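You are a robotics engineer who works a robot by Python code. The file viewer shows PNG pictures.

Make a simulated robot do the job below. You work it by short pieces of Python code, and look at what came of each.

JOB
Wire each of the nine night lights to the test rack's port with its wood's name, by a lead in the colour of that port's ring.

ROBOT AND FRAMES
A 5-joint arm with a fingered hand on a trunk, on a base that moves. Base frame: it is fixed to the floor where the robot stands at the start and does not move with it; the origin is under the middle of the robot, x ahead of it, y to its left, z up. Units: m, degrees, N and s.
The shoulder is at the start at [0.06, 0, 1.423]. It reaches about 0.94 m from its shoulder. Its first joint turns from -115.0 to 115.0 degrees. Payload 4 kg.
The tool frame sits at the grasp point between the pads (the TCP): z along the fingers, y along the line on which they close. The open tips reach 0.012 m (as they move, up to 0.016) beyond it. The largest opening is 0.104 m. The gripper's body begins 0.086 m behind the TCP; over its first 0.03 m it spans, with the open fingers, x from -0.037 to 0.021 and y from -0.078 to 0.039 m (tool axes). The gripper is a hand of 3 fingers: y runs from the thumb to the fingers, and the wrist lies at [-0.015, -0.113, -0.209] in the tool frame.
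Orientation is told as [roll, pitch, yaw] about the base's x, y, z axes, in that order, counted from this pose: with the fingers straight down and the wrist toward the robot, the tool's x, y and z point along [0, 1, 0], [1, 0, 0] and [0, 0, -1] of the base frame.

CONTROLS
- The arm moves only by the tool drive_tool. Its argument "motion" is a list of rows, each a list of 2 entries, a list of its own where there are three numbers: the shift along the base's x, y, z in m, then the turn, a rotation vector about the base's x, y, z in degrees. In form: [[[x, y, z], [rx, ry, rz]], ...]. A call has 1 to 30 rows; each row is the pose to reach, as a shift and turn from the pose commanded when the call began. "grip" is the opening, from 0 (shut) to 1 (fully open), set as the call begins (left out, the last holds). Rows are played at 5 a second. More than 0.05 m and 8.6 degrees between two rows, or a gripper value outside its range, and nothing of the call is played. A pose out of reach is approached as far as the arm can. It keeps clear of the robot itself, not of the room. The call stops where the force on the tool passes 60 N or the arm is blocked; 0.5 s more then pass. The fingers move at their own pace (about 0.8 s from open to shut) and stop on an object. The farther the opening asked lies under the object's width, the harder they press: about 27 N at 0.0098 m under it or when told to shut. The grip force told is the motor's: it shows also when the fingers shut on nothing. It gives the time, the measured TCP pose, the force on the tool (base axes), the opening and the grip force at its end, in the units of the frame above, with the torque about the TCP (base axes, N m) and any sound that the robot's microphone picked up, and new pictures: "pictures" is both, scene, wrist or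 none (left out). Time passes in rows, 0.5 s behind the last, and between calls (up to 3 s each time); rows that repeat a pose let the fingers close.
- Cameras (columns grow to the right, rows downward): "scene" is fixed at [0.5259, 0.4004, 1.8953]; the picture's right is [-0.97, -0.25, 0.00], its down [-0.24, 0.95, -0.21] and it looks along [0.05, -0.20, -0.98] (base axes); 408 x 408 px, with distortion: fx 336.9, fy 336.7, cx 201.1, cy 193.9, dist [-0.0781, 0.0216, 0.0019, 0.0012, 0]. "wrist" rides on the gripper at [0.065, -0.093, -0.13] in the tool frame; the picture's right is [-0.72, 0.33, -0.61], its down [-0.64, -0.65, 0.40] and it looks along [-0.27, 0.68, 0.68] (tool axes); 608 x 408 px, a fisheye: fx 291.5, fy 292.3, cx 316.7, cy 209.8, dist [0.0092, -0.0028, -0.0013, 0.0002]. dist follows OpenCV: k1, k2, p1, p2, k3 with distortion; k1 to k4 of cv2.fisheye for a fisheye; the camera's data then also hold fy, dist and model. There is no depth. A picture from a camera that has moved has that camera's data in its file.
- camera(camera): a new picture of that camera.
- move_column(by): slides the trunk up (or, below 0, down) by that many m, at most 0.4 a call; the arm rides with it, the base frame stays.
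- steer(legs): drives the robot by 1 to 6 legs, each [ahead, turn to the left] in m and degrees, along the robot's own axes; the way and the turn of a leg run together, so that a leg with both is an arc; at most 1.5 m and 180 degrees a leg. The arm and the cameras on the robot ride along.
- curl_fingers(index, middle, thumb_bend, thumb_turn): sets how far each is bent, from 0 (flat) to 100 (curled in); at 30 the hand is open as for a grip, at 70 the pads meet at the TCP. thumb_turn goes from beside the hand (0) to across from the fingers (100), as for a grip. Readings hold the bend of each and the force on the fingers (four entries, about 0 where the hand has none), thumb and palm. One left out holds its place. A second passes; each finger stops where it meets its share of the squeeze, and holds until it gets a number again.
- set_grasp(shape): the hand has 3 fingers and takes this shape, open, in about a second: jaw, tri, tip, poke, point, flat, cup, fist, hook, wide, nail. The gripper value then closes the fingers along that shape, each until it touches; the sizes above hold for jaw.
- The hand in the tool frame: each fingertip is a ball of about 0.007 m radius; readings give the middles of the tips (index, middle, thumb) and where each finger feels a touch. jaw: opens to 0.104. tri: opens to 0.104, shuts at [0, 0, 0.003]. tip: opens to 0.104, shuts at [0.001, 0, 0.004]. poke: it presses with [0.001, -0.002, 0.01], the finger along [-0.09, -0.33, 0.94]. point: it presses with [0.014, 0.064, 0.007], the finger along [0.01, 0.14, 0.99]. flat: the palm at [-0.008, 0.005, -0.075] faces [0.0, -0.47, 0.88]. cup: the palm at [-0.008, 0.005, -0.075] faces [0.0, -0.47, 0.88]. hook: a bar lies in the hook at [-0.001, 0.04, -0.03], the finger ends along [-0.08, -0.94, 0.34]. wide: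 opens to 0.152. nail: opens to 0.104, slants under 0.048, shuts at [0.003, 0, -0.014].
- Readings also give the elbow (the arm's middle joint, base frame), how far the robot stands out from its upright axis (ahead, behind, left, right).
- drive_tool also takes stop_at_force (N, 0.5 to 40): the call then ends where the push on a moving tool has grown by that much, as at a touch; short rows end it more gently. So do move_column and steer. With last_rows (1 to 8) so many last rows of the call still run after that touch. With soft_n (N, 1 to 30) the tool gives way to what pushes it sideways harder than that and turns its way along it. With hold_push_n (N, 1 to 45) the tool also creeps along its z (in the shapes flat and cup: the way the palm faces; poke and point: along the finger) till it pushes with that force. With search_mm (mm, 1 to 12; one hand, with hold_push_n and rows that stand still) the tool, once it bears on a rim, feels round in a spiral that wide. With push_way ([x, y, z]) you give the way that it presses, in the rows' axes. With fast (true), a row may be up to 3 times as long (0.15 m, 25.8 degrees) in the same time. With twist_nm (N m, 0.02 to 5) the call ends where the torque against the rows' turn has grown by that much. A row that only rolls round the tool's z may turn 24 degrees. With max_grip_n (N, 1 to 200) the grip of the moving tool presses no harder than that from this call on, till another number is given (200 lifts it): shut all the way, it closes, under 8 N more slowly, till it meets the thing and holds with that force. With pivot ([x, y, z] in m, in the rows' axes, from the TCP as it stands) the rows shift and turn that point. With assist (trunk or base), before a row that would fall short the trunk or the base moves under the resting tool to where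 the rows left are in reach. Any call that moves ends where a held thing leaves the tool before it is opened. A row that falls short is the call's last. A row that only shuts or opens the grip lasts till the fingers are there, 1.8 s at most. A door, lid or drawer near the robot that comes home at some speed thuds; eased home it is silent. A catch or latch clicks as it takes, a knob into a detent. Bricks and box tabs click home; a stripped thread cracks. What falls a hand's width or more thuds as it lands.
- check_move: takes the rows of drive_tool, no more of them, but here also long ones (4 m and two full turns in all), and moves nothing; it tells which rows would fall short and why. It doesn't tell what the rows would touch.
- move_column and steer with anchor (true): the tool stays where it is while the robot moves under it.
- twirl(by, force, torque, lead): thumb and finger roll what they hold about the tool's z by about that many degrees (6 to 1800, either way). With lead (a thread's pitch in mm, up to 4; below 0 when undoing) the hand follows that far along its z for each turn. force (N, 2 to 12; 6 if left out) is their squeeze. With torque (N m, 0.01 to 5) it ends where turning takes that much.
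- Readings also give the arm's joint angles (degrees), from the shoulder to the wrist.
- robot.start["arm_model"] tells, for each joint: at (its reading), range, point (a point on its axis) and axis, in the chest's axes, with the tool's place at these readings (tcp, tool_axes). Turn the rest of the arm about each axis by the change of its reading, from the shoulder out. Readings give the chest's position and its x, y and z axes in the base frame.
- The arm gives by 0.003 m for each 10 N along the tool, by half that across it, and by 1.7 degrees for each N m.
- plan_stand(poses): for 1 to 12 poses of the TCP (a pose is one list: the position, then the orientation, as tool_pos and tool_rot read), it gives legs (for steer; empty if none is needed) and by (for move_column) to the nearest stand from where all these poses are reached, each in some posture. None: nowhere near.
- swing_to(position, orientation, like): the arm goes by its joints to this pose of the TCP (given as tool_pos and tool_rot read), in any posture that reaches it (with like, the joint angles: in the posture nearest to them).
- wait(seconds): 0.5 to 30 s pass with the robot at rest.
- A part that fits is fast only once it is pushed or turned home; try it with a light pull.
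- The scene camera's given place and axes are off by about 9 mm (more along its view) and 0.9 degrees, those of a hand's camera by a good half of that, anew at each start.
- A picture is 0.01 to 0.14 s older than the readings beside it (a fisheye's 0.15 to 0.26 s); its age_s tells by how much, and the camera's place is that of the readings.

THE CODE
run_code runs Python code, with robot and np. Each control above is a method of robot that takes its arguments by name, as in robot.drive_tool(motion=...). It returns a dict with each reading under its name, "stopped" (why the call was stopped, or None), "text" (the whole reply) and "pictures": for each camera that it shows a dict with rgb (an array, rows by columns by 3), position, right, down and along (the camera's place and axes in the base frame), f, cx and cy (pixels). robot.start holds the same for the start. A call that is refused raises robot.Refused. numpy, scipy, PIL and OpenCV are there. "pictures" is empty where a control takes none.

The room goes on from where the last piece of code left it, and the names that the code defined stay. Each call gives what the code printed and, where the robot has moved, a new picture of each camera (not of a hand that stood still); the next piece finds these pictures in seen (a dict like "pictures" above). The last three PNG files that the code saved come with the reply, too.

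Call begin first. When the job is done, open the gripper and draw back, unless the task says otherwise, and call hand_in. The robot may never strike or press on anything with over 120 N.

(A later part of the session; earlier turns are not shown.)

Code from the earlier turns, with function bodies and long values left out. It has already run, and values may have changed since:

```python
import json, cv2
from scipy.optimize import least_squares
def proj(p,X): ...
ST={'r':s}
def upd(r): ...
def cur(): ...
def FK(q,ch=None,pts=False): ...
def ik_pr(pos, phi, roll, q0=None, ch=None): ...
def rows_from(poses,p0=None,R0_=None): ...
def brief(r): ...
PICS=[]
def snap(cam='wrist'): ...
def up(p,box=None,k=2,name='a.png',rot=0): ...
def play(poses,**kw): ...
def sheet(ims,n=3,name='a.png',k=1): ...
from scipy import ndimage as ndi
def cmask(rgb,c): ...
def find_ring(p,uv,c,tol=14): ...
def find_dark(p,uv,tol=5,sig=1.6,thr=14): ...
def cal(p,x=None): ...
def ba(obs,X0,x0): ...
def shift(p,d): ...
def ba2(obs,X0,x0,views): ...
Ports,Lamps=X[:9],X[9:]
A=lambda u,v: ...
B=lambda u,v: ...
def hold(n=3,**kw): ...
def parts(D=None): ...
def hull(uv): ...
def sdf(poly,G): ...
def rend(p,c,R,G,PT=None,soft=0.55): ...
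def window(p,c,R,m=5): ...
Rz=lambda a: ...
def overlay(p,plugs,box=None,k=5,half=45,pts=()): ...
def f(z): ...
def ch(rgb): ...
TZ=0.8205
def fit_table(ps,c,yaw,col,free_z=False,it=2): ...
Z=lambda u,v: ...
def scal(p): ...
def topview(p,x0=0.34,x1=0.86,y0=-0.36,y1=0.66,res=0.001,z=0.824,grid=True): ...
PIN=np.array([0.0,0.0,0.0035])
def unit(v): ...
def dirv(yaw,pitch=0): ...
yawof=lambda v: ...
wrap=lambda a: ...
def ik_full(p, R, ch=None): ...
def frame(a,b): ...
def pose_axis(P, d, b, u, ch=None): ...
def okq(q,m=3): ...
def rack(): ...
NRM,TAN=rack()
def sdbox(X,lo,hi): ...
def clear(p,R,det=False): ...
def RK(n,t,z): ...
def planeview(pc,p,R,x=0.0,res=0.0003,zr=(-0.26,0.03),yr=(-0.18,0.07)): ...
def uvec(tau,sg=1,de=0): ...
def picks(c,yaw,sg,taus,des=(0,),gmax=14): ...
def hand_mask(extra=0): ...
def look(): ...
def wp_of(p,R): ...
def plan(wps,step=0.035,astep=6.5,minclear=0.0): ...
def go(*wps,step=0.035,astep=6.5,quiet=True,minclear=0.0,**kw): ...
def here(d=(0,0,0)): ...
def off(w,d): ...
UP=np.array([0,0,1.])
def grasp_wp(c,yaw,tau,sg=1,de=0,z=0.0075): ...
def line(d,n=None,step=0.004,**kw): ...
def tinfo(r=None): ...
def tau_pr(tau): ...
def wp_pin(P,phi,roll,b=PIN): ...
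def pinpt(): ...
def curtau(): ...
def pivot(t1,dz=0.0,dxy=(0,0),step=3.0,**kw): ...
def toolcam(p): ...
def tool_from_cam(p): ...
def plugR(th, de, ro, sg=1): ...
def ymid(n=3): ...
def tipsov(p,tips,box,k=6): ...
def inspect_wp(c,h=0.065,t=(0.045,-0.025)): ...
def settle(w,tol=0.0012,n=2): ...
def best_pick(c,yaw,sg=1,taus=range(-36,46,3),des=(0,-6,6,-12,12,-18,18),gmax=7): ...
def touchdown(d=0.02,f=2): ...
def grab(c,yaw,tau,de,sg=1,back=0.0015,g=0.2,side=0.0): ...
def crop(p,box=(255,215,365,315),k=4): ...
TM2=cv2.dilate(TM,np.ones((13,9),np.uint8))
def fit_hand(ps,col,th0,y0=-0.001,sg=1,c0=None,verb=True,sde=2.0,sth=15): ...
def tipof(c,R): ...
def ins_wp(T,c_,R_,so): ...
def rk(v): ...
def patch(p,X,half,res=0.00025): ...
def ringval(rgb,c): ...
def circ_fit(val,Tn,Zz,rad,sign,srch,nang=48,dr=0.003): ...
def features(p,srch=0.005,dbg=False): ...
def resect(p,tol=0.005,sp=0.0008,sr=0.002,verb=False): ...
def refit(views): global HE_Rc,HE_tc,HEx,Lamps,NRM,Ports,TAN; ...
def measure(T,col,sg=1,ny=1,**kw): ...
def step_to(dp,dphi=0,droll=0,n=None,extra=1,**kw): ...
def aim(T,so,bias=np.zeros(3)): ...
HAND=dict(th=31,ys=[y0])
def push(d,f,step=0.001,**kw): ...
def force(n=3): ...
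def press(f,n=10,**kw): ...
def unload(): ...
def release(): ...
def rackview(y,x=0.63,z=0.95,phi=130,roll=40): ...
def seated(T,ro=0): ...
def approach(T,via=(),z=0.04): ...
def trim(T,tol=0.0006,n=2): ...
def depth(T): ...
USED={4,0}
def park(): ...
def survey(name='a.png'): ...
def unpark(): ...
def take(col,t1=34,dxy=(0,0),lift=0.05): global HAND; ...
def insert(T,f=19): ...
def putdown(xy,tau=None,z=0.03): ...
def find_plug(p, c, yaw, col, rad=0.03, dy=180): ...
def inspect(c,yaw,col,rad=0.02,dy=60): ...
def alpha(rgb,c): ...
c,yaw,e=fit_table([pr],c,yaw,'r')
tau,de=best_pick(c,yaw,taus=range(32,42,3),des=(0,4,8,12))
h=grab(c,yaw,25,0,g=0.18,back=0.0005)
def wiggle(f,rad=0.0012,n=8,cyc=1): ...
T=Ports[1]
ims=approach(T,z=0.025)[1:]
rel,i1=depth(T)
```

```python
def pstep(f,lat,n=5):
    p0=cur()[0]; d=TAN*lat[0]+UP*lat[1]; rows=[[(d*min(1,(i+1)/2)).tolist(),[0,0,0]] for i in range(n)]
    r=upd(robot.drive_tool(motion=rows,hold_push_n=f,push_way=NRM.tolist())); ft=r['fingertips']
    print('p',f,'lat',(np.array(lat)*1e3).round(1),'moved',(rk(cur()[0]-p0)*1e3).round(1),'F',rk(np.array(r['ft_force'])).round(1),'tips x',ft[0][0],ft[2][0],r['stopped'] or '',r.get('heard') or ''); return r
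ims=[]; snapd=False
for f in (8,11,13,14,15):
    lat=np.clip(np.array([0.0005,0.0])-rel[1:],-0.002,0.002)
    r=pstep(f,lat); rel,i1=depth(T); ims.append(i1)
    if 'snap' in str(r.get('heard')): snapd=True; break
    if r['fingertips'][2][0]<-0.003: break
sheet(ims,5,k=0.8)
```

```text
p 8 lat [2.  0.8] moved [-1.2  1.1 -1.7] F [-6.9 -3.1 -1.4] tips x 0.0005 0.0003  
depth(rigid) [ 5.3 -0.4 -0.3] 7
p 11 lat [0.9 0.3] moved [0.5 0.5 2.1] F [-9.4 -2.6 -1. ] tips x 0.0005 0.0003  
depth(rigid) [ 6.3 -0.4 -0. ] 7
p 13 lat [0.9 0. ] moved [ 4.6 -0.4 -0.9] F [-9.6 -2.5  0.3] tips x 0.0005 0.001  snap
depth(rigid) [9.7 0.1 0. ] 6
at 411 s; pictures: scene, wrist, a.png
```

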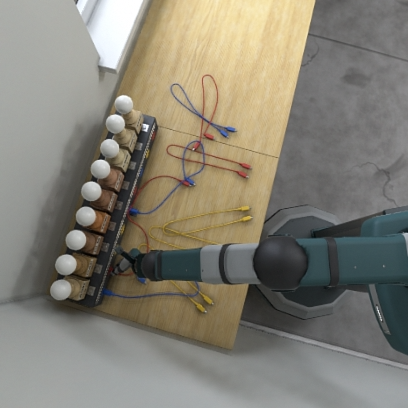

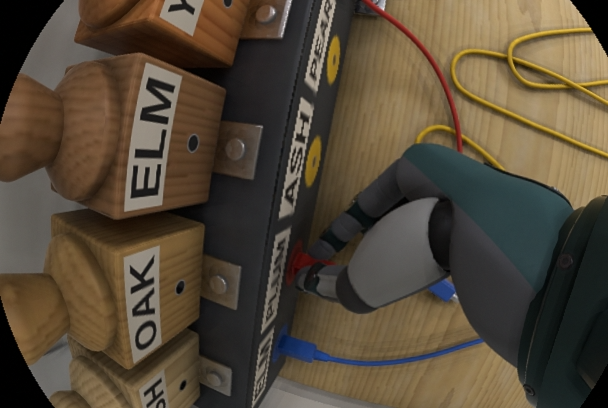

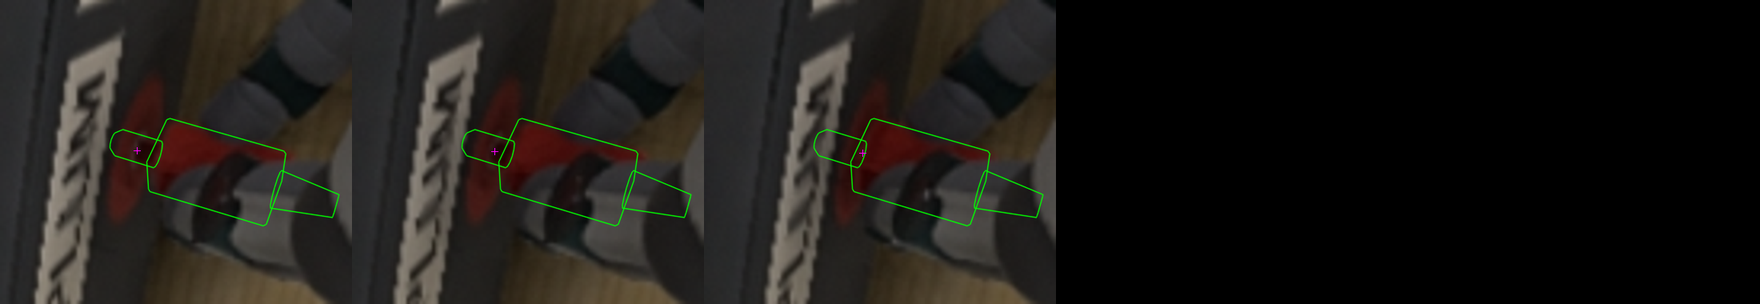

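```python
def unload():
    for i in range(4):
        F=force()
        if abs(F[0])<1.8 and np.hypot(F[1],F[2])<1.5: break
        step_to(NRM*np.clip(F[0]*0.00045,-0.005,0.002)+TAN*np.clip(F[1]*0.0004,-.0015,.0015)+UP*np.clip(F[2]*0.0003,-.001,.001))
    print('unloaded',F.round(1))
def depth(T,verb=False):
    p=look(); pr,o,d=resect(p,0.006); pt,Rt=tool_from_cam(pr); rel=rk(pt+Rt@tipof(HAND['c'],HAND['R'])-T)
    if verb: print('depth(rigid)',(rel*1e3).round(1),len(o))
    return rel,overlay(pr,[(pt+Rt@HAND['c'],Rt@HAND['R'])],(245,215,355,310),4,pts=[T])
def pstep(f,lat,T,n=5):
    d=TAN*lat[0]+UP*lat[1]; rows=[[(d*min(1,(i+1)/2)).tolist(),[0,0,0]] for i in range(n)]
    r=upd(robot.drive_tool(motion=rows,hold_push_n=f,push_way=NRM.tolist())); heard=r.get('heard'); rel,im=depth(T); ft=ST['r']['fingertips']
    print(' p',f,'rel',(rel*1e3).round(1),'F',rk(np.array(r['ft_force'])).round(1),'tx',ft[0][0],ft[2][0],r['stopped'] or '',heard or ''); return rel,im,'snap' in str(heard),ft
def drive_home(T,rel,fs=(7,10,12,13,14,15,15,16),goal=(0.0005,0.0)):
    x0=ST['r']['fingertips'][2][0]
    for f in fs:
        lat=np.clip(np.array(goal)-rel[1:],-0.002,0.002)+np.array([np.sign(goal[0])*0.0004*(f<=12),0])
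        rel,im,sn,ft=pstep(f,lat,T)
        if sn: rel,im,_,ft=pstep(13,np.zeros(2),T,6); return True,im
        if abs(ft[2][0]-x0)>0.0035: print('THUMB GIVES'); break
    return False,im
def insert(T,goal=(0.0005,0.0)):
    trim(T); r=push(-HAND['rel'][0]+0.009,4); rel,i1=depth(T,True); ims=[i1]
    if rel[0]<0.0018: print('NOT IN'); return False,ims
    ok,im=drive_home(T,rel,goal=goal); ims.append(im); unload()
    if ok: release()
    return ok,ims
rel,im,_,_=pstep(13,np.zeros(2),T,6); unload(); release(); USED.add(1)
p=rackview(0.38); pr,o,d=resect(p,verb=True); sheet([overlay(pr,[seated(T,45)],half=48,k=4)],1); ps=survey('b.png')
```

```text
p 13 rel [10.5 -0.4  0.5] F [-12.8  -4.8  -0.1] tx 0.0005 -0.0004  
unloaded [-0.5 -0.6 -1.1]
resect [0, 1, 2, 3, 9, 10, 11, 12, 13] d mm [-0.8 -0.   1.4] deg [ 0.02 -0.06  0.02] res 0.13
at 432 s; pictures: scene, wrist, a.png, b.png
```

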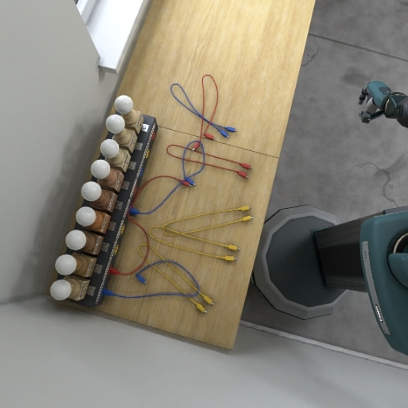

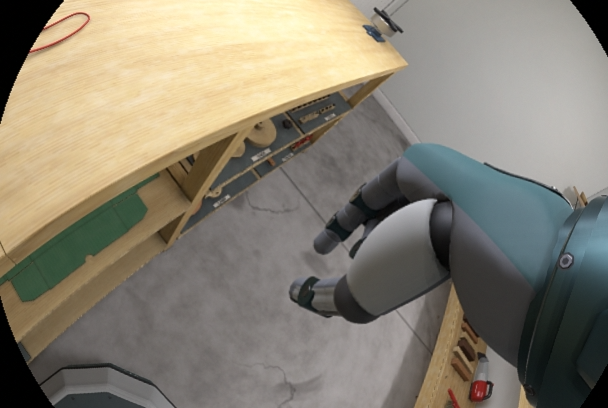

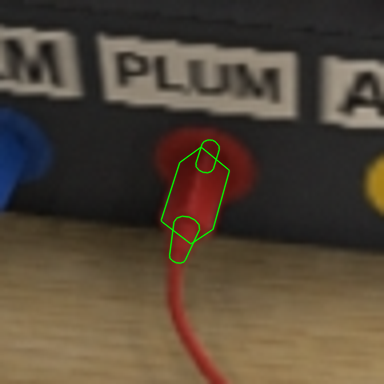

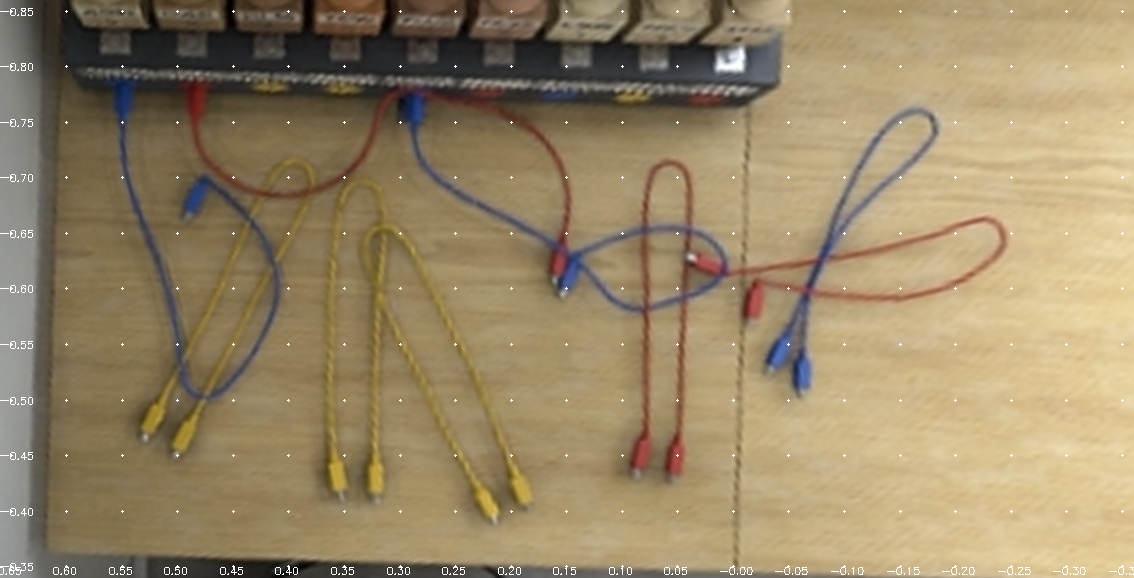

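```python
unpark(); c,yaw,p=inspect([0.432,0.357],180,'y'); i0=overlay(p,[(c,Rz(yaw))],half=50,k=4)
for o in picks(c,yaw,1,range(-42,-20,3),range(-45,-10,3),6)[:4]: print(o)
tau,de=best_pick(c,yaw,taus=range(-39,-20,3),des=range(-45,-10,3),gmax=5)
h=grab(c,yaw,tau,de,g=0.28,back=0.0); assert h<0.011
p=look(); i1=crop(p); hold(8,grip=0.0,max_grip_n=4); tinfo(); p=look(); sheet([i0,i1,crop(p)],3)
```

```text
plug [0.4319 0.3586 0.8257] 188.9 d-psi 176 score 0.93 rms 0.2
(np.float64(25.357291393457793), -42, -36, np.float64(0.2), array([ 12.1702,  72.2236, 133.6888, -79.1186, -62.0242]))
(np.float64(27.338143502603035), -42, -33, np.float64(-4.2), array([ 10.4621,  71.8643, 133.7424, -77.772 , -67.0055]))
(np.float64(28.556658827915744), -39, -39, np.float64(-1.3), array([  9.9279,  70.4865, 133.8591, -75.5697, -58.6494]))
(np.float64(29.730445296716645), -39, -36, np.float64(-4.5), array([  9.0347,  70.2604, 133.8442, -74.5062, -63.0491]))
pick tau -39 de -39 gam -1.3 [ 10.  70. 134. -76. -59.]
touch h 9.4 xy err [ 0.5 -1.7] [[0.0017, 0.0232, 0.0125], None, None] True
  w 0.0083 gf 2.9 ff [2.9, 0.1, 0.1, 0.0, 3.0, 0.0] tips [0.0013, 0.0114, 0.0041] [0.0015, -0.0129, 0.0024] touch [[0.0, 0.006, 0.005], None, [0.001, -0.0063, 0.0016]] F [0.1, 0.1, -0.4] pos [0.4303, 0.3583, 0.8318]
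at 448 s; pictures: scene, wrist, a.png
```

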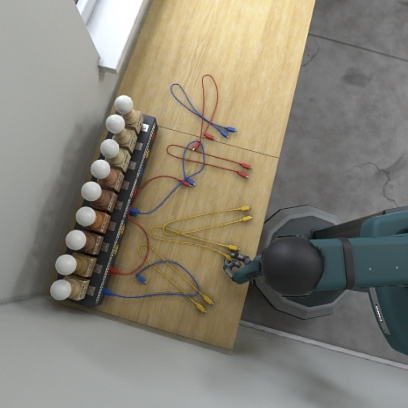

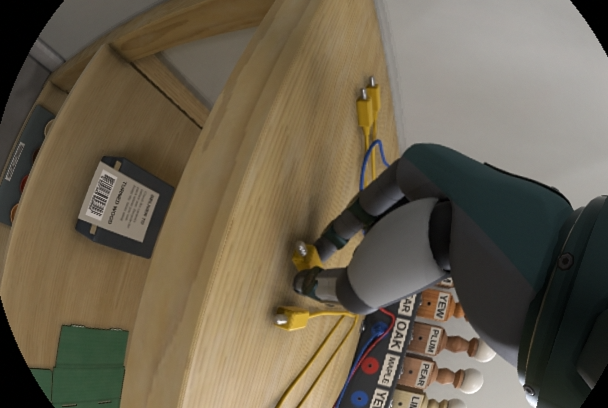

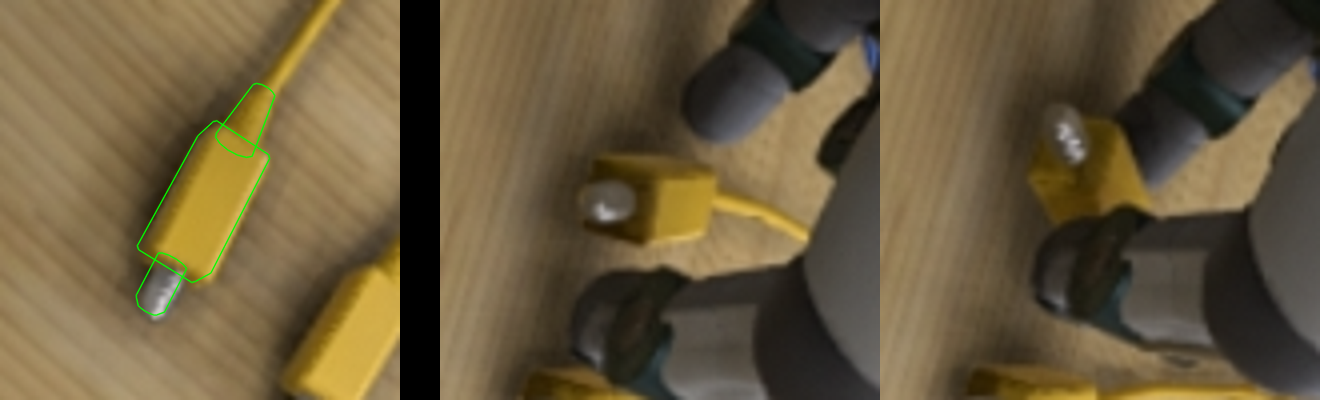

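```python
PY=PICS[-3]
def take2(col,t1=38,dxy=(0,0),lift=0.05):
    global HAND
    if abs(curtau()-t1)>3: pivot(t1,0.0006,dxy); touchdown(0.005,1.5)
    p=look(); ims=[crop(p)]; t1=curtau()
    hold(6,grip=0.0,max_grip_n=200); r=line(UP*lift,step=0.008); y0=ymid(3); tinfo(); p=cal(snap())
    c_,R_=fit_hand([p],col,t1,y0); ims.append(overlay(toolcam(p),[(c_,R_)],(255,215,365,315),4))
    HAND=dict(th=np.degrees(np.arcsin(R_[2,0])),ys=[y0],c=c_,R=R_,col=col); return ims
def take(col,t1=38,dxy=(0,0),lift=0.05):
    p=look(); ims=[crop(p)]
    hold(8,grip=0.0,max_grip_n=4); r=ST['r']; print('light',r['width'],r['finger forces'][0],r.get('touch'))
    return ims+take2(col,t1,dxy,lift)
ims=take2('y',38,(0.0,0.05))
def mview(rgb,box,k=4):
    f=rgb.astype(float)+4; r,g,b=f[...,0],f[...,1],f[...,2]; s_=r+g+b; m=(g-b)/s_
    return cv2.resize(cv2.applyColorMap(np.clip(m[box[1]:box[3],box[0]:box[2]]/0.35*255,0,255).astype(np.uint8),cv2.COLORMAP_JET)[...,::-1],None,fx=k,fy=k,interpolation=cv2.INTER_NEAREST)
u=proj(cal(PY),c).astype(int); sheet(ims+[mview(PICS[-1]['rgb'],(255,215,365,315)),mview(PY['rgb'],(u[0]-50,u[1]-50,u[0]+50,u[1]+50))],4)
```

```text
w 0.007 gf 12.5 ff [9.7, 0.1, 0.0, 0.0, 9.6, 0.0] tips [0.0011, 0.009, 0.004] [0.0012, -0.0105, 0.0017] touch [[0.0004, 0.0054, 0.0021], None, [0.0008, -0.0057, 0.0027]] F [0.3, 0.5, -0.6] pos [0.4313, 0.4051, 0.8814]
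in hand c [-1.3 -0.  11.4] th,de,ro [61.7 -4.8  0.8] tip [ 8.9 -1.8 30.5] pinch fwd/up [-6.3 -4.9] rms 0.37
at 460 s; pictures: scene, wrist, a.png
```

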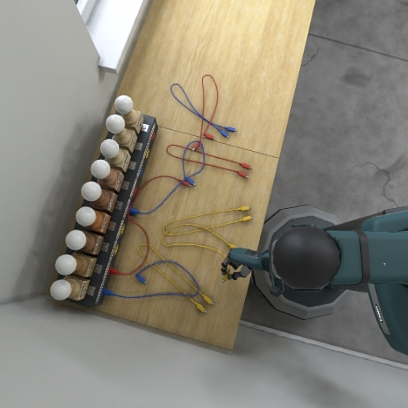

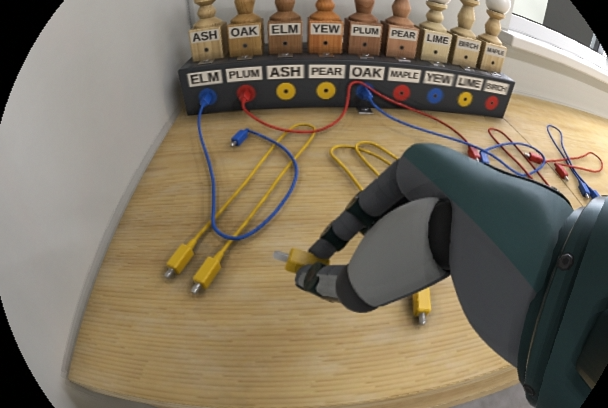

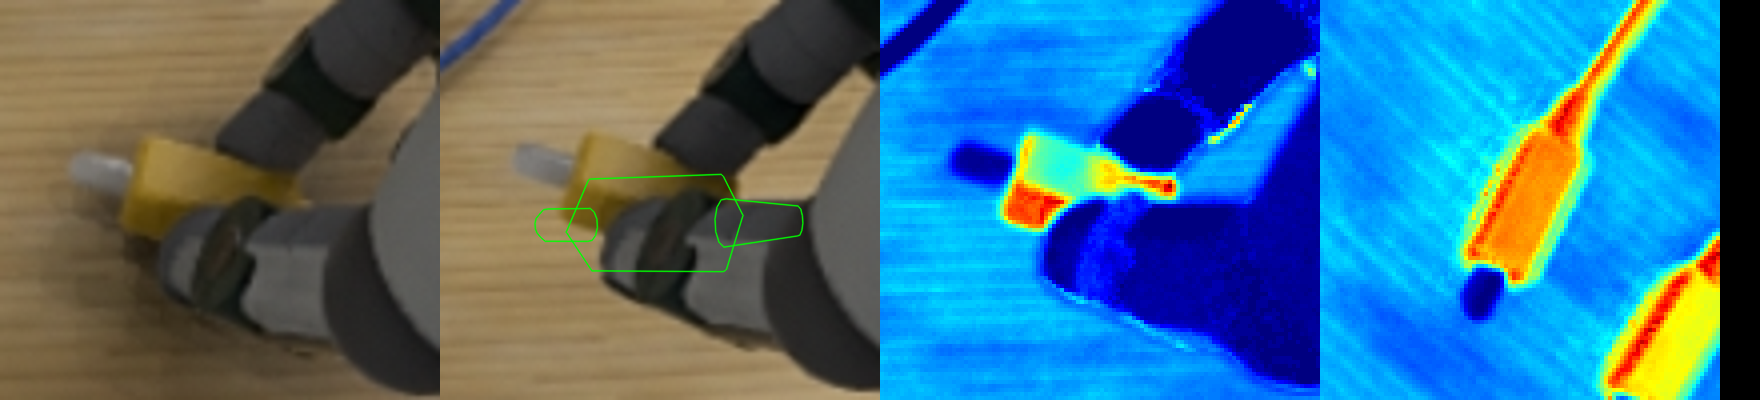

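```python
_alpha_old=alpha
def gb(rgb):
    f=rgb.astype(float)+4; return (f[...,1]-f[...,2])/f.sum(-1)
def alpha(rgb,c):
    if c!='y': return _alpha_old(rgb,c)
    m=gb(rgb); loc=np.clip(ndi.maximum_filter(ndi.gaussian_filter(m,0.7),3),0.155,0.27); return np.clip(((m-0.105)/(loc-0.105)-0.3)/0.5,0,1)
def barrel_window(p,c,R,m):
    PT=parts(); hb=hull(proj(p,c+PT[3]@R.T)); lo=np.floor(hb.min(0)-m).astype(int); hi=np.ceil(hb.max(0)+m).astype(int)
    xx,yy=np.meshgrid(np.arange(max(lo[0],0),min(hi[0],607)+1),np.arange(max(lo[1],0),min(hi[1],407)+1)); G=np.c_[xx.ravel(),yy.ravel()]
    d=sdf(hb,G); k=(d<m)&(sdf(hull(proj(p,c+PT[0]@R.T)),G)>2.5); G=G[k]; d=d[k]
    if len(G)<10: return None
    mm=gb(p['rgb'])[G[:,1],G[:,0]]; bg=mm[d>m-1.5]
    if len(bg)<5 or np.percentile(bg,15)<0.07 or np.percentile(bg,90)>0.15: return None
    b=np.median(bg); lo_=np.percentile(mm,4)
    if b-lo_<0.05: return None
    return G,np.clip((b-mm)/(b-lo_)*1.5-0.25,0,1)
def fit_hand(ps,col,th0,y0=-0.001,sg=1,c0=None,verb=True,sde=1.5,sth=10):
    ps=[toolcam(p) for p in ps]; P=ps[0]; PT=parts(); w=np.array([-sg*np.sin(np.radians(th0)),0,np.cos(np.radians(th0))])
    c0=PIN+w*0.002+uvec(th0*sg,sg)*0.002 if c0 is None else np.array(c0); z=np.r_[c0[0]*1e3,y0*1e3,c0[2]*1e3,th0,0,0]; AL=np.mean([alpha(p['rgb'],col) for p in ps],0)
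    for it,(soft,m) in enumerate(((1.2,7),(0.7,4),(0.55,3.5))):
        G=window(P,z[:3]*1e-3,plugR(*z[3:],sg),m); a=AL[G[:,1],G[:,0]]
        k=(TM2[G[:,1],G[:,0]]==0)|(a>0.85); G=G[k]; a=a[k]; BW=barrel_window(P,z[:3]*1e-3,plugR(*z[3:],sg),m+1) if sg==1 else None
        def f(z):
            R=plugR(*z[3:],sg); e=rend(P,z[:3]*1e-3,R,G,PT,soft)-a
            if BW is not None: e=np.r_[e,1.3*(1/(1+np.exp(np.clip(sdf(hull(proj(P,z[:3]*1e-3+PT[3]@R.T)),BW[0])/soft,-30,30)))-BW[1])]
            return e
        def g(z):
            e=f(z); return np.r_[e/np.sqrt(np.sqrt(1+(e/0.4)**2)),0.5*(z[1]-y0*1e3)/0.2,0.5*z[4]/sde,0.5*z[5]/3,0.5*(z[3]-th0)/sth]
        r=least_squares(g,z,x_scale=[1,1,1,3,3,3],max_nfev=40); z=r.x
    c,R=z[:3]*1e-3,plugR(*z[3:],sg); tip=tipof(c,R)
    if verb: print('in hand th,de,ro',z[3:].round(1),'tip',(tip*1e3).round(1),'pinch fwd/up',(((PIN-c)@R)*1e3)[[0,2]].round(1),'rms',round(np.sqrt(np.mean(f(z)**2)),2),'barrel' if BW is not None else '')
    return c,R
p=cal(PICS[-1]); c_,R_=fit_hand([p],'y',38,HAND['ys'][0]); i0=overlay(toolcam(p),[(c_,R_)],(255,215,365,315),4); HAND.update(c=c_,R=R_,th=np.degrees(np.arcsin(R_[2,0])))
c,yaw=putdown((0.47,0.405),40); c,yaw,p=inspect(c,yaw,'y'); sheet([i0,overlay(p,[(c,Rz(yaw))],half=50,k=4)],2); best_pick(c,yaw)
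```

```text
in hand th,de,ro [28.8 -3.4 -1.3] tip [22.1 -1.3 18.2] pinch fwd/up [-4.7 -2.2] rms 0.13 barrel
plug [0.4687 0.4114 0.8257] 92.8 d-psi 74 score 0.98 rms 0.15
pick tau 9 de 0 gam -1.8 [  9.  61. 124. -41.  15.]
at 470 s; pictures: scene, wrist, a.png
```

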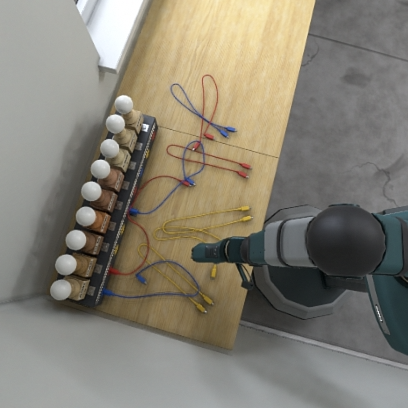

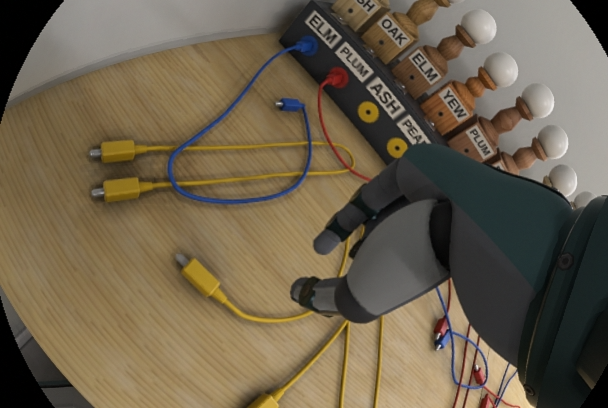

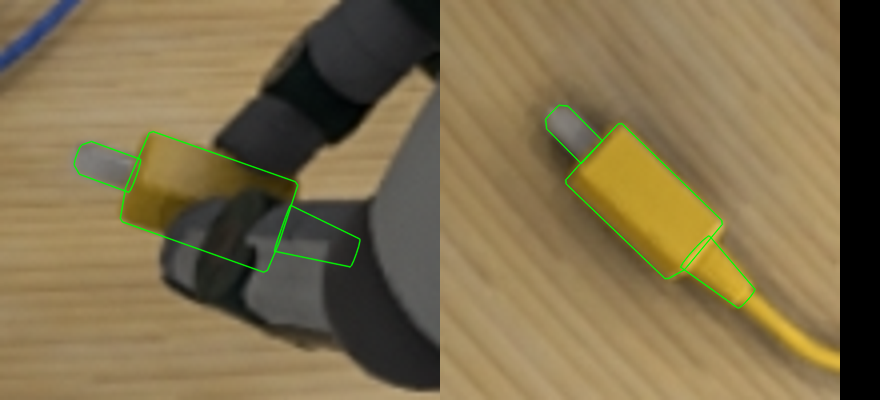

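```python
def direct(c,yaw,tau=39,sg=1):
    o=picks(c,yaw,sg,[tau],np.arange(-50,51,1.5),4)
    if not o: return None
    o=min(o,key=lambda x:abs(x[3])+0.15*abs(x[2])); print('direct tau',o[1],'de',o[2],'gam',o[3],o[4].round()); return o[1],o[2]
def gopen(de): return min(0.32,0.18+0.0027*abs(de))
tau,de=direct(c,yaw); h=grab(c,yaw,tau,de,g=gopen(de),back=0.0005); assert h<0.0105
ims=take('y',39); sheet(ims,3)
```

```text
Traceback (most recent call last):
  File "code63", line 7, in <module>
    tau,de=direct(c,yaw); h=grab(c,yaw,tau,de,g=gopen(de),back=0.0005); assert h<0.0105
    ^^^^^^
TypeError: cannot unpack non-iterable NoneType object
at 470 s; pictures: none, as the robot has not moved
```

```python
def gpose(c,tau,rev=False,z=0.0083):
    phi,roll=tau_pr(tau)
    if rev: phi,roll=360-phi,wrap(180+roll)
    w=wp_pin(np.r_[c[:2],TZ+z],phi,roll); q,e=ik_pr(*w); p,R=FK(q)
    return w,q,yawof(np.cross(R[:,1],-UP)),(e<1e-4 and okq(q,2)),R
def options(c,yaw,taus=(-40,-30,-20,-10,0,10,20,30,39,48),rev=False):
    o=[]
    for t in taus:
        w,q,h,ok,R=gpose(c,t,rev); o.append((t,round(wrap(yaw-h)),ok,round(float(clear(w[0],R)),3)))
    return o
def grab(c,yaw,tau,back=0.0005,g=None,side=0.0,rev=False,hover=0.045):
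    cc=np.r_[c[:2],0]-dirv(yaw)*back+dirv(yaw+90)*side; w,q,h,ok,R=gpose(cc,tau,rev); assert ok,q
    de=wrap(2*(yaw-h))/2; g=g or gopen(de)
    go(off(w,UP*hover),off(w,UP*0.014),grip=g); settle(off(w,UP*0.014))
    r=touchdown(0.02); hh=pinpt()[2]-TZ; print('tau',tau,'askew',round(de),'touch h',round(hh*1e3,1),'xy err',((pinpt()-cc)[:2]*1e3).round(1),bool(r['stopped']))
    return hh
print(options(c,yaw))
h=grab(c,yaw,39); assert h<0.0105
ims=take('y',39); sheet(ims,3)
```

```text
[(-40, -59, np.True_, 0.009), (-30, -51, np.True_, 0.01), (-20, -41, np.True_, 0.011), (-10, -28, np.True_, 0.011), (0, -13, np.True_, 0.011), (10, 1, np.True_, 0.011), (20, 13, np.True_, 0.011), (30, 23, np.True_, 0.01), (39, 30, np.True_, 0.009), (48, 34, np.True_, 0.007)]
tau 39 askew 30 touch h 8.2 xy err [-0.8 -1.6] True
light 0.0089 2.4 [[-0.0001, 0.0062, 0.0024], None, [0.0, -0.0082, 0.005]]
  w 0.0078 gf 12.5 ff [11.0, 0.0, 0.1, 0.0, 10.9, 0.0] tips [0.001, 0.0095, 0.0049] [0.0019, -0.0113, 0.0032] touch [[0.0011, 0.0056, 0.0032], None, [0.0017, -0.0061, 0.0037]] F [0.2, -0.8, -0.4] pos [0.4695, 0.409, 0.8821]
in hand th,de,ro [40.3 -3.6 -1. ] tip [17.6 -1.5 22.8] pinch fwd/up [-4.2 -3.4] rms 0.12 barrel
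at 484 s; pictures: scene, wrist, a.png
```

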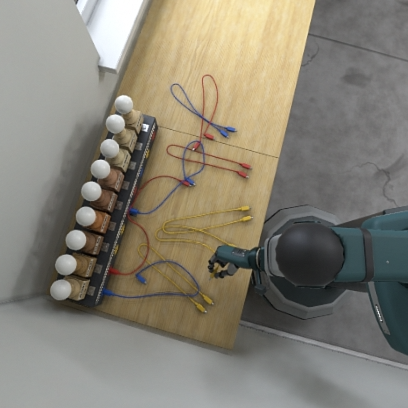

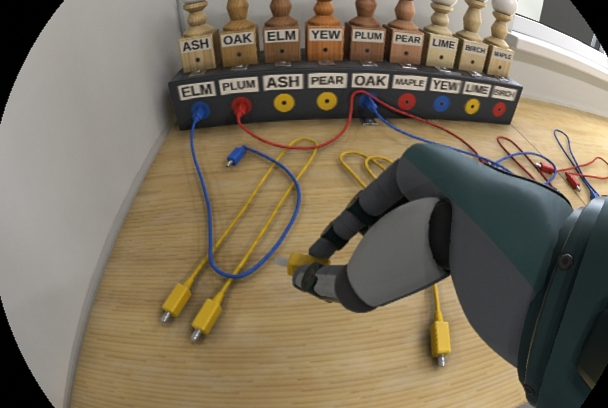

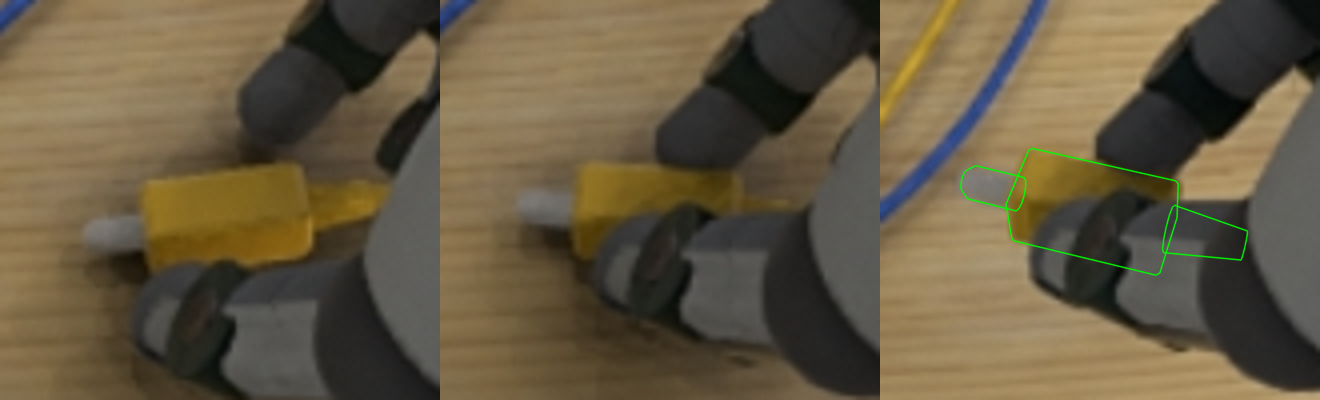

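```python
T=Ports[3]; w=here()
ims=approach(T,via=[(np.array([0.52,0.40,0.98]),w[1],w[2]),(np.array([0.62,0.38,0.97]),140,90)]); tinfo(); sheet(ims,2)
```

```text
F [-0.3  0.1 -0.1]
resect [2, 3, 5, 11, 12, 13] d mm [0.9 0.5 0. ] deg [ 0.11 -0.04  0.03] res 0.11
in hand th,de,ro [51.8 -6.3 -2.6] tip [14.7 -2.9 24.5] pinch fwd/up [-4.  -1.4] rms 0.22 barrel
tip rel [-17.8   2.2  -0.1] dir [10.6 -5.8]
resect [2, 3, 5, 11, 12, 13, 14] d mm [0.5 0.6 0.9] deg [ 0.07 -0.04  0.07] res 0.19
in hand th,de,ro [49.7 -4.  -0.4] tip [15.5 -2.1 23.6] pinch fwd/up [-3.7 -1.2] rms 0.24 
tip rel [-4.4  0.5  1.1] dir [-2.7 -0.9]
  w 0.0089 gf 12.5 ff [11.0, 0.1, 0.0, 0.1, 11.1, 0.0] tips [0.002, 0.01, 0.0043] [-0.0009, -0.0115, 0.0018] touch [[0.0011, 0.0061, 0.0025], None, [0.0019, -0.0072, 0.003]] F [-0.1, 0.2, 0.4] pos [0.7387, 0.3533, 0.8546]
at 494 s; pictures: scene, wrist, a.png
```

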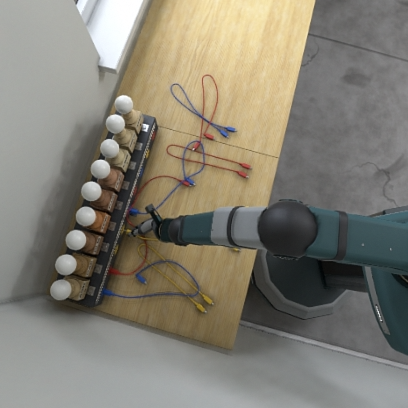

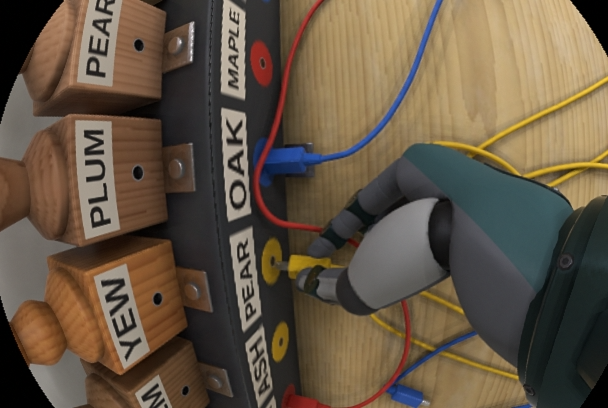

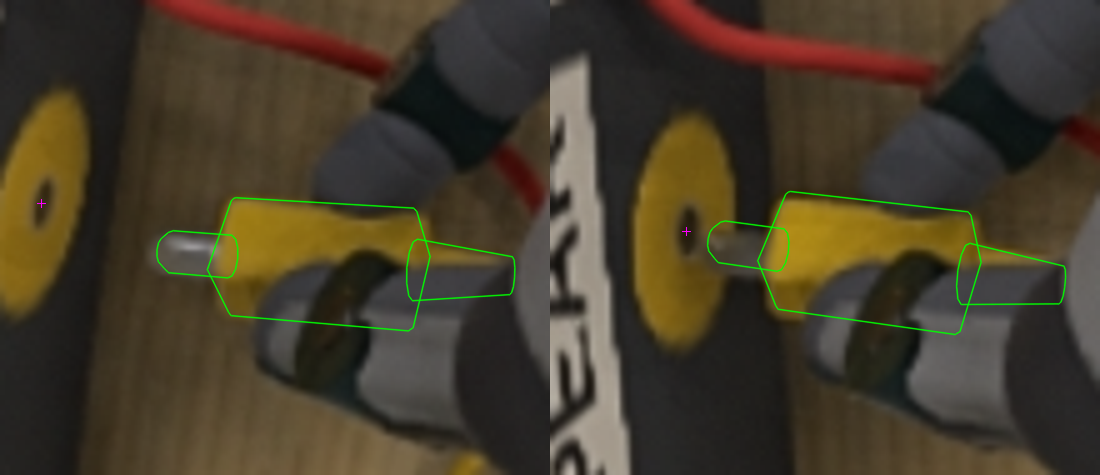

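```python
go(here(-NRM*0.04+UP*0.01),(np.array([0.62,0.365,0.90]),*tau_pr(42)),step=0.02,astep=5); p=look(); tinfo()
c_,R_=fit_hand([p],'y',42,ymid(2),sde=6); HAND.update(c=c_,R=R_)
sheet([overlay(toolcam(p),[(c_,R_)],(255,215,365,315),4),topview(scal(snap('scene')),0.36,0.82,0.15,0.62)],2)
```

```text
w 0.0089 gf 12.2 ff [11.1, 0.1, 0.0, 0.1, 11.1, 0.0] tips [0.002, 0.01, 0.0043] [-0.0009, -0.0115, 0.0018] touch [[0.001, 0.0063, 0.0028], None, [0.0014, -0.0071, 0.0034]] F [0.4, 0.0, 0.0] pos [0.6225, 0.3657, 0.8984]
in hand th,de,ro [ 41.8 -12.3  -1.4] tip [16.2 -5.1 22.1] pinch fwd/up [-3.2 -3.1] rms 0.16
at 500 s; pictures: scene, wrist, a.png
```

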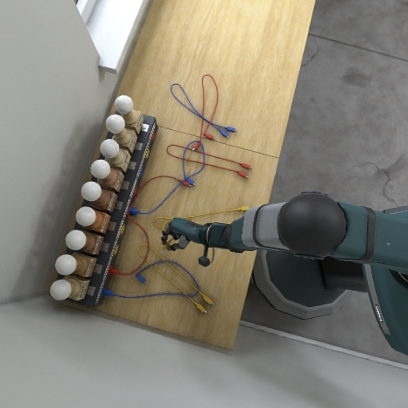

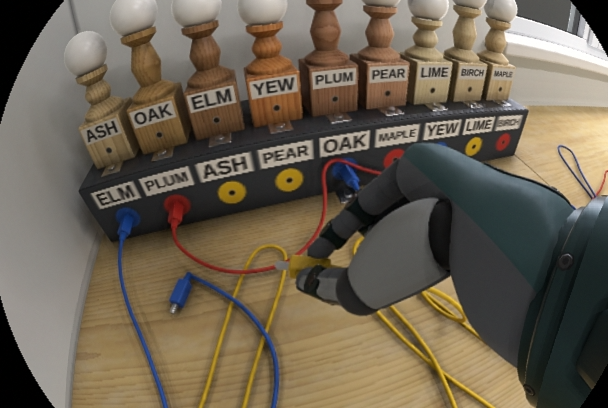

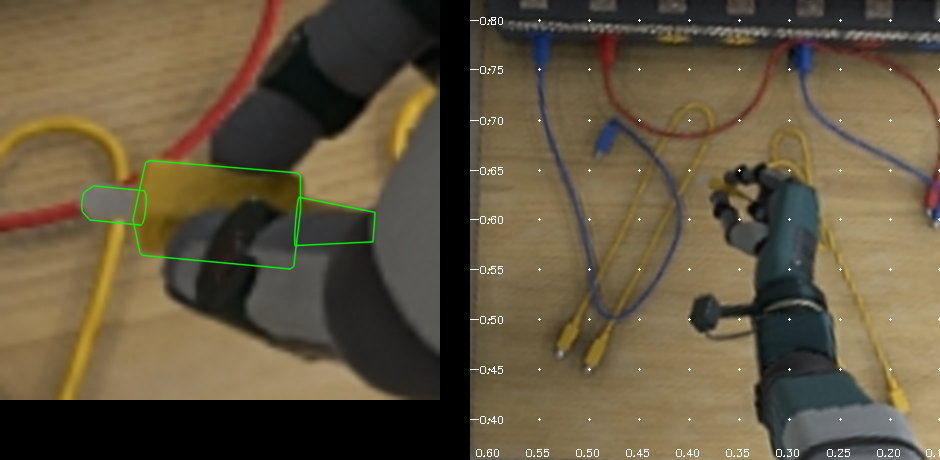

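```python
def aligned_tau(c,yaw,lo=-40,hi=45):
    ts=np.arange(lo,hi+1,5.); ds=np.array([wrap(yaw-gpose(c,t)[2]) for t in ts])
    ds=np.where(ds<-120,ds+360,ds); return float(np.interp(0,ds,ts))
def good_grip():
    c_,R_=HAND['c'],HAND['R']; fw=(PIN-c_)@R_[:,0]*1e3; de=np.degrees(np.arcsin(R_[1,0]))
    return ST['r']['grip_force']>20 and abs(de)<3.5 and -5<fw<1.5 and 31<HAND['th']<47
c,yaw=putdown((0.60,0.365),42); c,yaw,p=inspect(c,yaw,'y'); i0=overlay(p,[(c,Rz(yaw))],half=50,k=4); t=aligned_tau(c,yaw)
h=grab(c,yaw,t); assert h<0.0105
ims=take('y',39); print(good_grip()); sheet([i0]+ims,4)
```

```text
plug [0.6034 0.3761 0.8257] 41.9 d-psi 31 score 0.92 rms 0.28
tau 45.0 askew -11 touch h 8.3 xy err [-1.3  0.8] True
light 0.0092 2.3 [[0.0018, 0.0045, 0.0025], None, [-0.0019, -0.0103, 0.0063]]
  w 0.0087 gf 12.3 ff [10.7, 0.0, 0.1, 0.1, 10.8, 0.1] tips [0.0011, 0.0109, 0.0043] [0.0017, -0.012, 0.0016] touch [[0.0015, 0.0059, 0.0032], None, [0.0006, -0.0065, 0.0026]] F [-0.3, -0.3, -0.4] pos [0.601, 0.3748, 0.8817]
in hand th,de,ro [36.2 -0.4  0.5] tip [16.9 -0.7 17.2] pinch fwd/up [-0.  -1.1] rms 0.09 
False
at 527 s; pictures: scene, wrist, a.png
```

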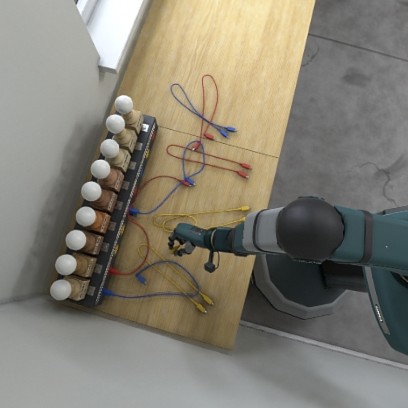

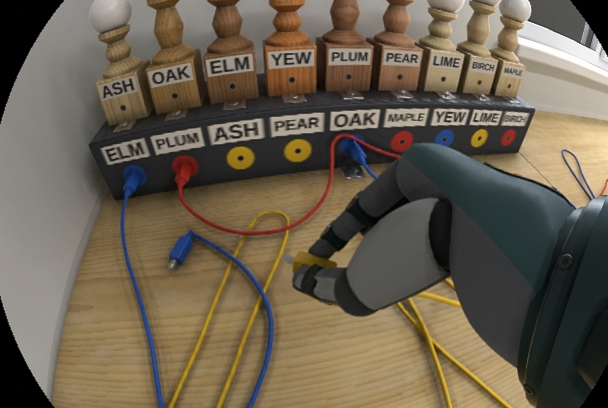

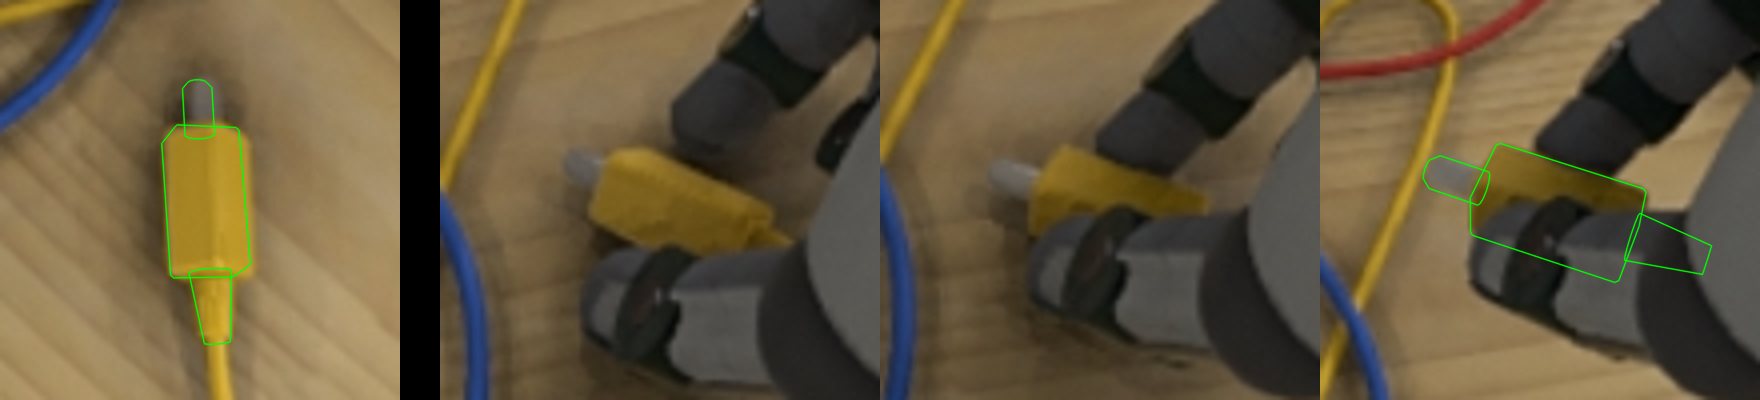

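```python
def refit_hand(col,th,sde=1.5):
    global HAND
    y0=ymid(3); p=cal(snap()); c_,R_=fit_hand([p],col,th,y0,sde=sde); HAND=dict(th=np.degrees(np.arcsin(R_[2,0])),ys=[y0],c=c_,R=R_,col=col)
    return overlay(toolcam(p),[(c_,R_)],(255,215,365,315),4)
line(-UP*0.042,step=0.008); touchdown(0.012,1.5); hold(3,grip=0.125); tinfo(); i0=crop(look())
hold(5,grip=0.0,max_grip_n=200); tinfo(); line(UP*0.05,step=0.008); i1=refit_hand('y',39); tinfo(); print(good_grip()); sheet([i0,i1],2)
```

```text
w 0.0115 gf 0.1 ff [0.3, 0.0, 0.0, 0.0, 1.0, 0.0] tips [0.0022, 0.0108, 0.0039] [0.0017, -0.0152, 0.003] touch [None, None, [-0.003, -0.0136, 0.009]] F [-0.5, -0.2, 0.9] pos [0.6007, 0.3736, 0.8317]
  w 0.0076 gf 12.1 ff [11.5, 0.0, 0.1, 0.0, 12.5, 0.0] tips [0.0008, 0.0092, 0.0035] [0.0007, -0.0115, 0.0028] touch [[0.0009, 0.0047, 0.0025], None, [-0.0005, -0.0086, 0.0037]] F [0.7, 0.1, 0.4] pos [0.6007, 0.3736, 0.8317]
in hand th,de,ro [37.6 -1.  -0.6] tip [16.  -1.2 18.1] pinch fwd/up [ 0.2 -1.8] rms 0.09 
  w 0.0076 gf 11.8 ff [11.4, 0.0, 0.1, 0.0, 11.4, 0.0] tips [0.0008, 0.0092, 0.0035] [0.0009, -0.0124, 0.0029] touch [[0.0014, 0.0049, 0.0035], None, [0.0007, -0.0066, 0.0029]] F [0.4, -0.3, 0.6] pos [0.6005, 0.3729, 0.8813]
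False
at 537 s; pictures: scene, wrist, a.png
```

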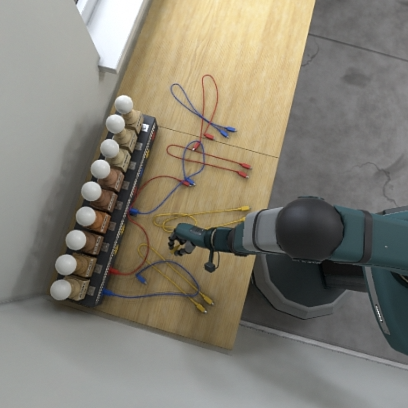

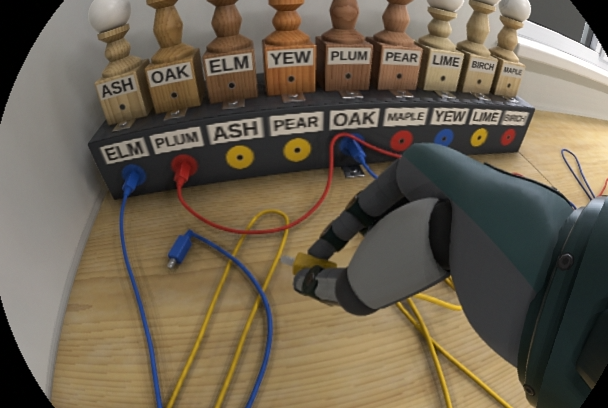

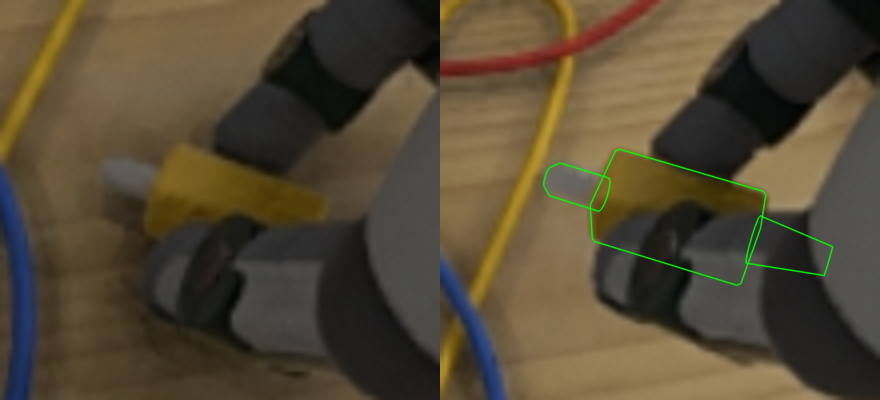

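```python
line(-UP*0.044,step=0.008); touchdown(0.012,1.5); line(UP*0.001); tinfo()
for g in (0.05,0.08):
    hold(3,grip=g); print(g); tinfo(); hold(5,grip=0.0); tinfo()
    if ST['r']['grip_force']>20: break
sheet([crop(look())],1)
```

```text
w 0.0059 gf 12.2 ff [11.0, 0.0, 0.0, 0.1, 10.9, 0.1] tips [0.0014, 0.0096, 0.0045] [0.004, -0.0118, 0.0026] touch [[0.0025, 0.0052, 0.0034], None, [0.0027, -0.0077, 0.0034]] F [0.6, 0.2, -0.1] pos [0.5996, 0.3742, 0.8324]
0.05
  w 0.0078 gf 8.1 ff [5.0, 0.0, 0.0, 0.1, 5.1, 0.0] tips [0.0014, 0.0096, 0.0045] [0.0011, -0.0127, 0.0033] touch [[0.0007, 0.0044, 0.0042], None, [0.0008, -0.0071, 0.0027]] F [0.1, -0.3, 0.5] pos [0.5998, 0.3742, 0.8326]
  w 0.0041 gf 26.9 ff [25.3, 0.1, 0.0, 0.1, 25.4, 0.0] tips [0.0014, 0.0096, 0.0045] [0.0021, -0.0114, 0.0035] touch [[0.0007, 0.005, 0.0037], None, [0.0025, -0.007, 0.0033]] F [-1.3, 0.3, 0.1] pos [0.5998, 0.3742, 0.8326]
at 544 s; pictures: scene, wrist, a.png
```

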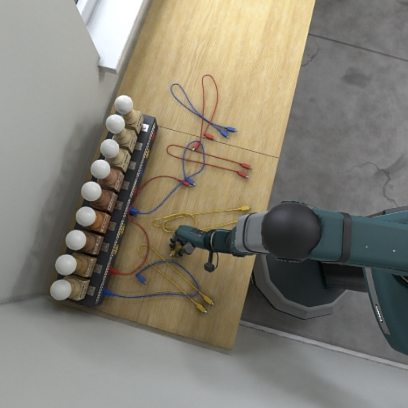

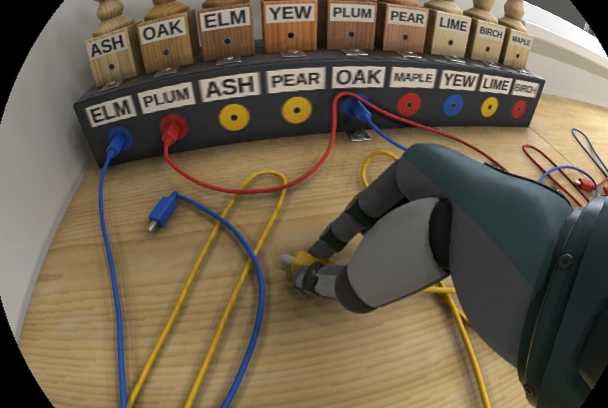

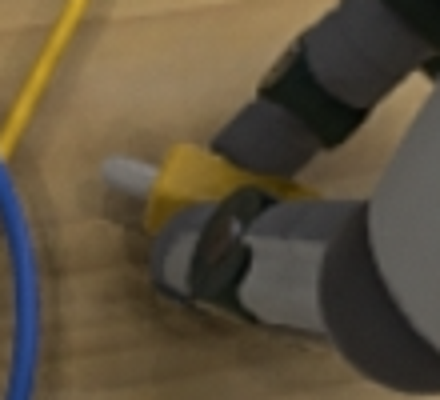

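```python
def squeeze():
    hold(5,grip=0.0,max_grip_n=200)
    for i in range(3):
        if ST['r']['grip_force']>20: break
        hold(3,grip=0.05); hold(5,grip=0.0)
def take2(col,t1=39,dxy=(0,0),lift=0.05):
    if abs(curtau()-t1)>3: pivot(t1,0.0006,dxy); touchdown(0.005,1.5)
    p=look(); ims=[crop(p)]; t1=curtau(); squeeze(); line(UP*lift,step=0.008); ims.append(refit_hand(col,t1)); print('gf',ST['r']['grip_force'],'good',good_grip()); return ims
def finish(T,i):
    y=float(np.clip(T[1]-0.09,0.0,0.42)); p=rackview(y); pr,o,d=resect(p); USED.add(i); return overlay(pr,[seated(T,45)],half=48,k=4)
line(UP*0.05,step=0.008); i0=refit_hand('y',39); print(good_grip())
T=Ports[3]; ims=approach(T,z=0.025); sheet([i0]+ims,3)
```

```text
in hand th,de,ro [28.   1.4 -0.6] tip [19.9  0.6 15.5] pinch fwd/up [-1.5 -1.3] rms 0.15 
False
F [ 0.6 -0.5  0.6]
resect [2, 3, 5, 11, 12, 13] d mm [0.3 0.5 0.8] deg [ 0.05  0.02 -0.04] res 0.22
in hand th,de,ro [34.   4.1 -0.1] tip [18.6  1.4 16.7] pinch fwd/up [-1.1 -0.6] rms 0.28 barrel
tip rel [-14.3   0.8  -3. ] dir [ 2.3 -6.6]
resect [2, 3, 5, 11, 12, 13] d mm [0.4 0.7 0.6] deg [ 0.05 -0.1   0.01] res 0.17
in hand th,de,ro [21.4 -1.   0.6] tip [22.2 -0.6 13.5] pinch fwd/up [-2.6 -1.2] rms 0.21 
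tip rel [-4.  -2.   6.1] dir [-5.2 12.5]
at 555 s; pictures: scene, wrist, a.png
```

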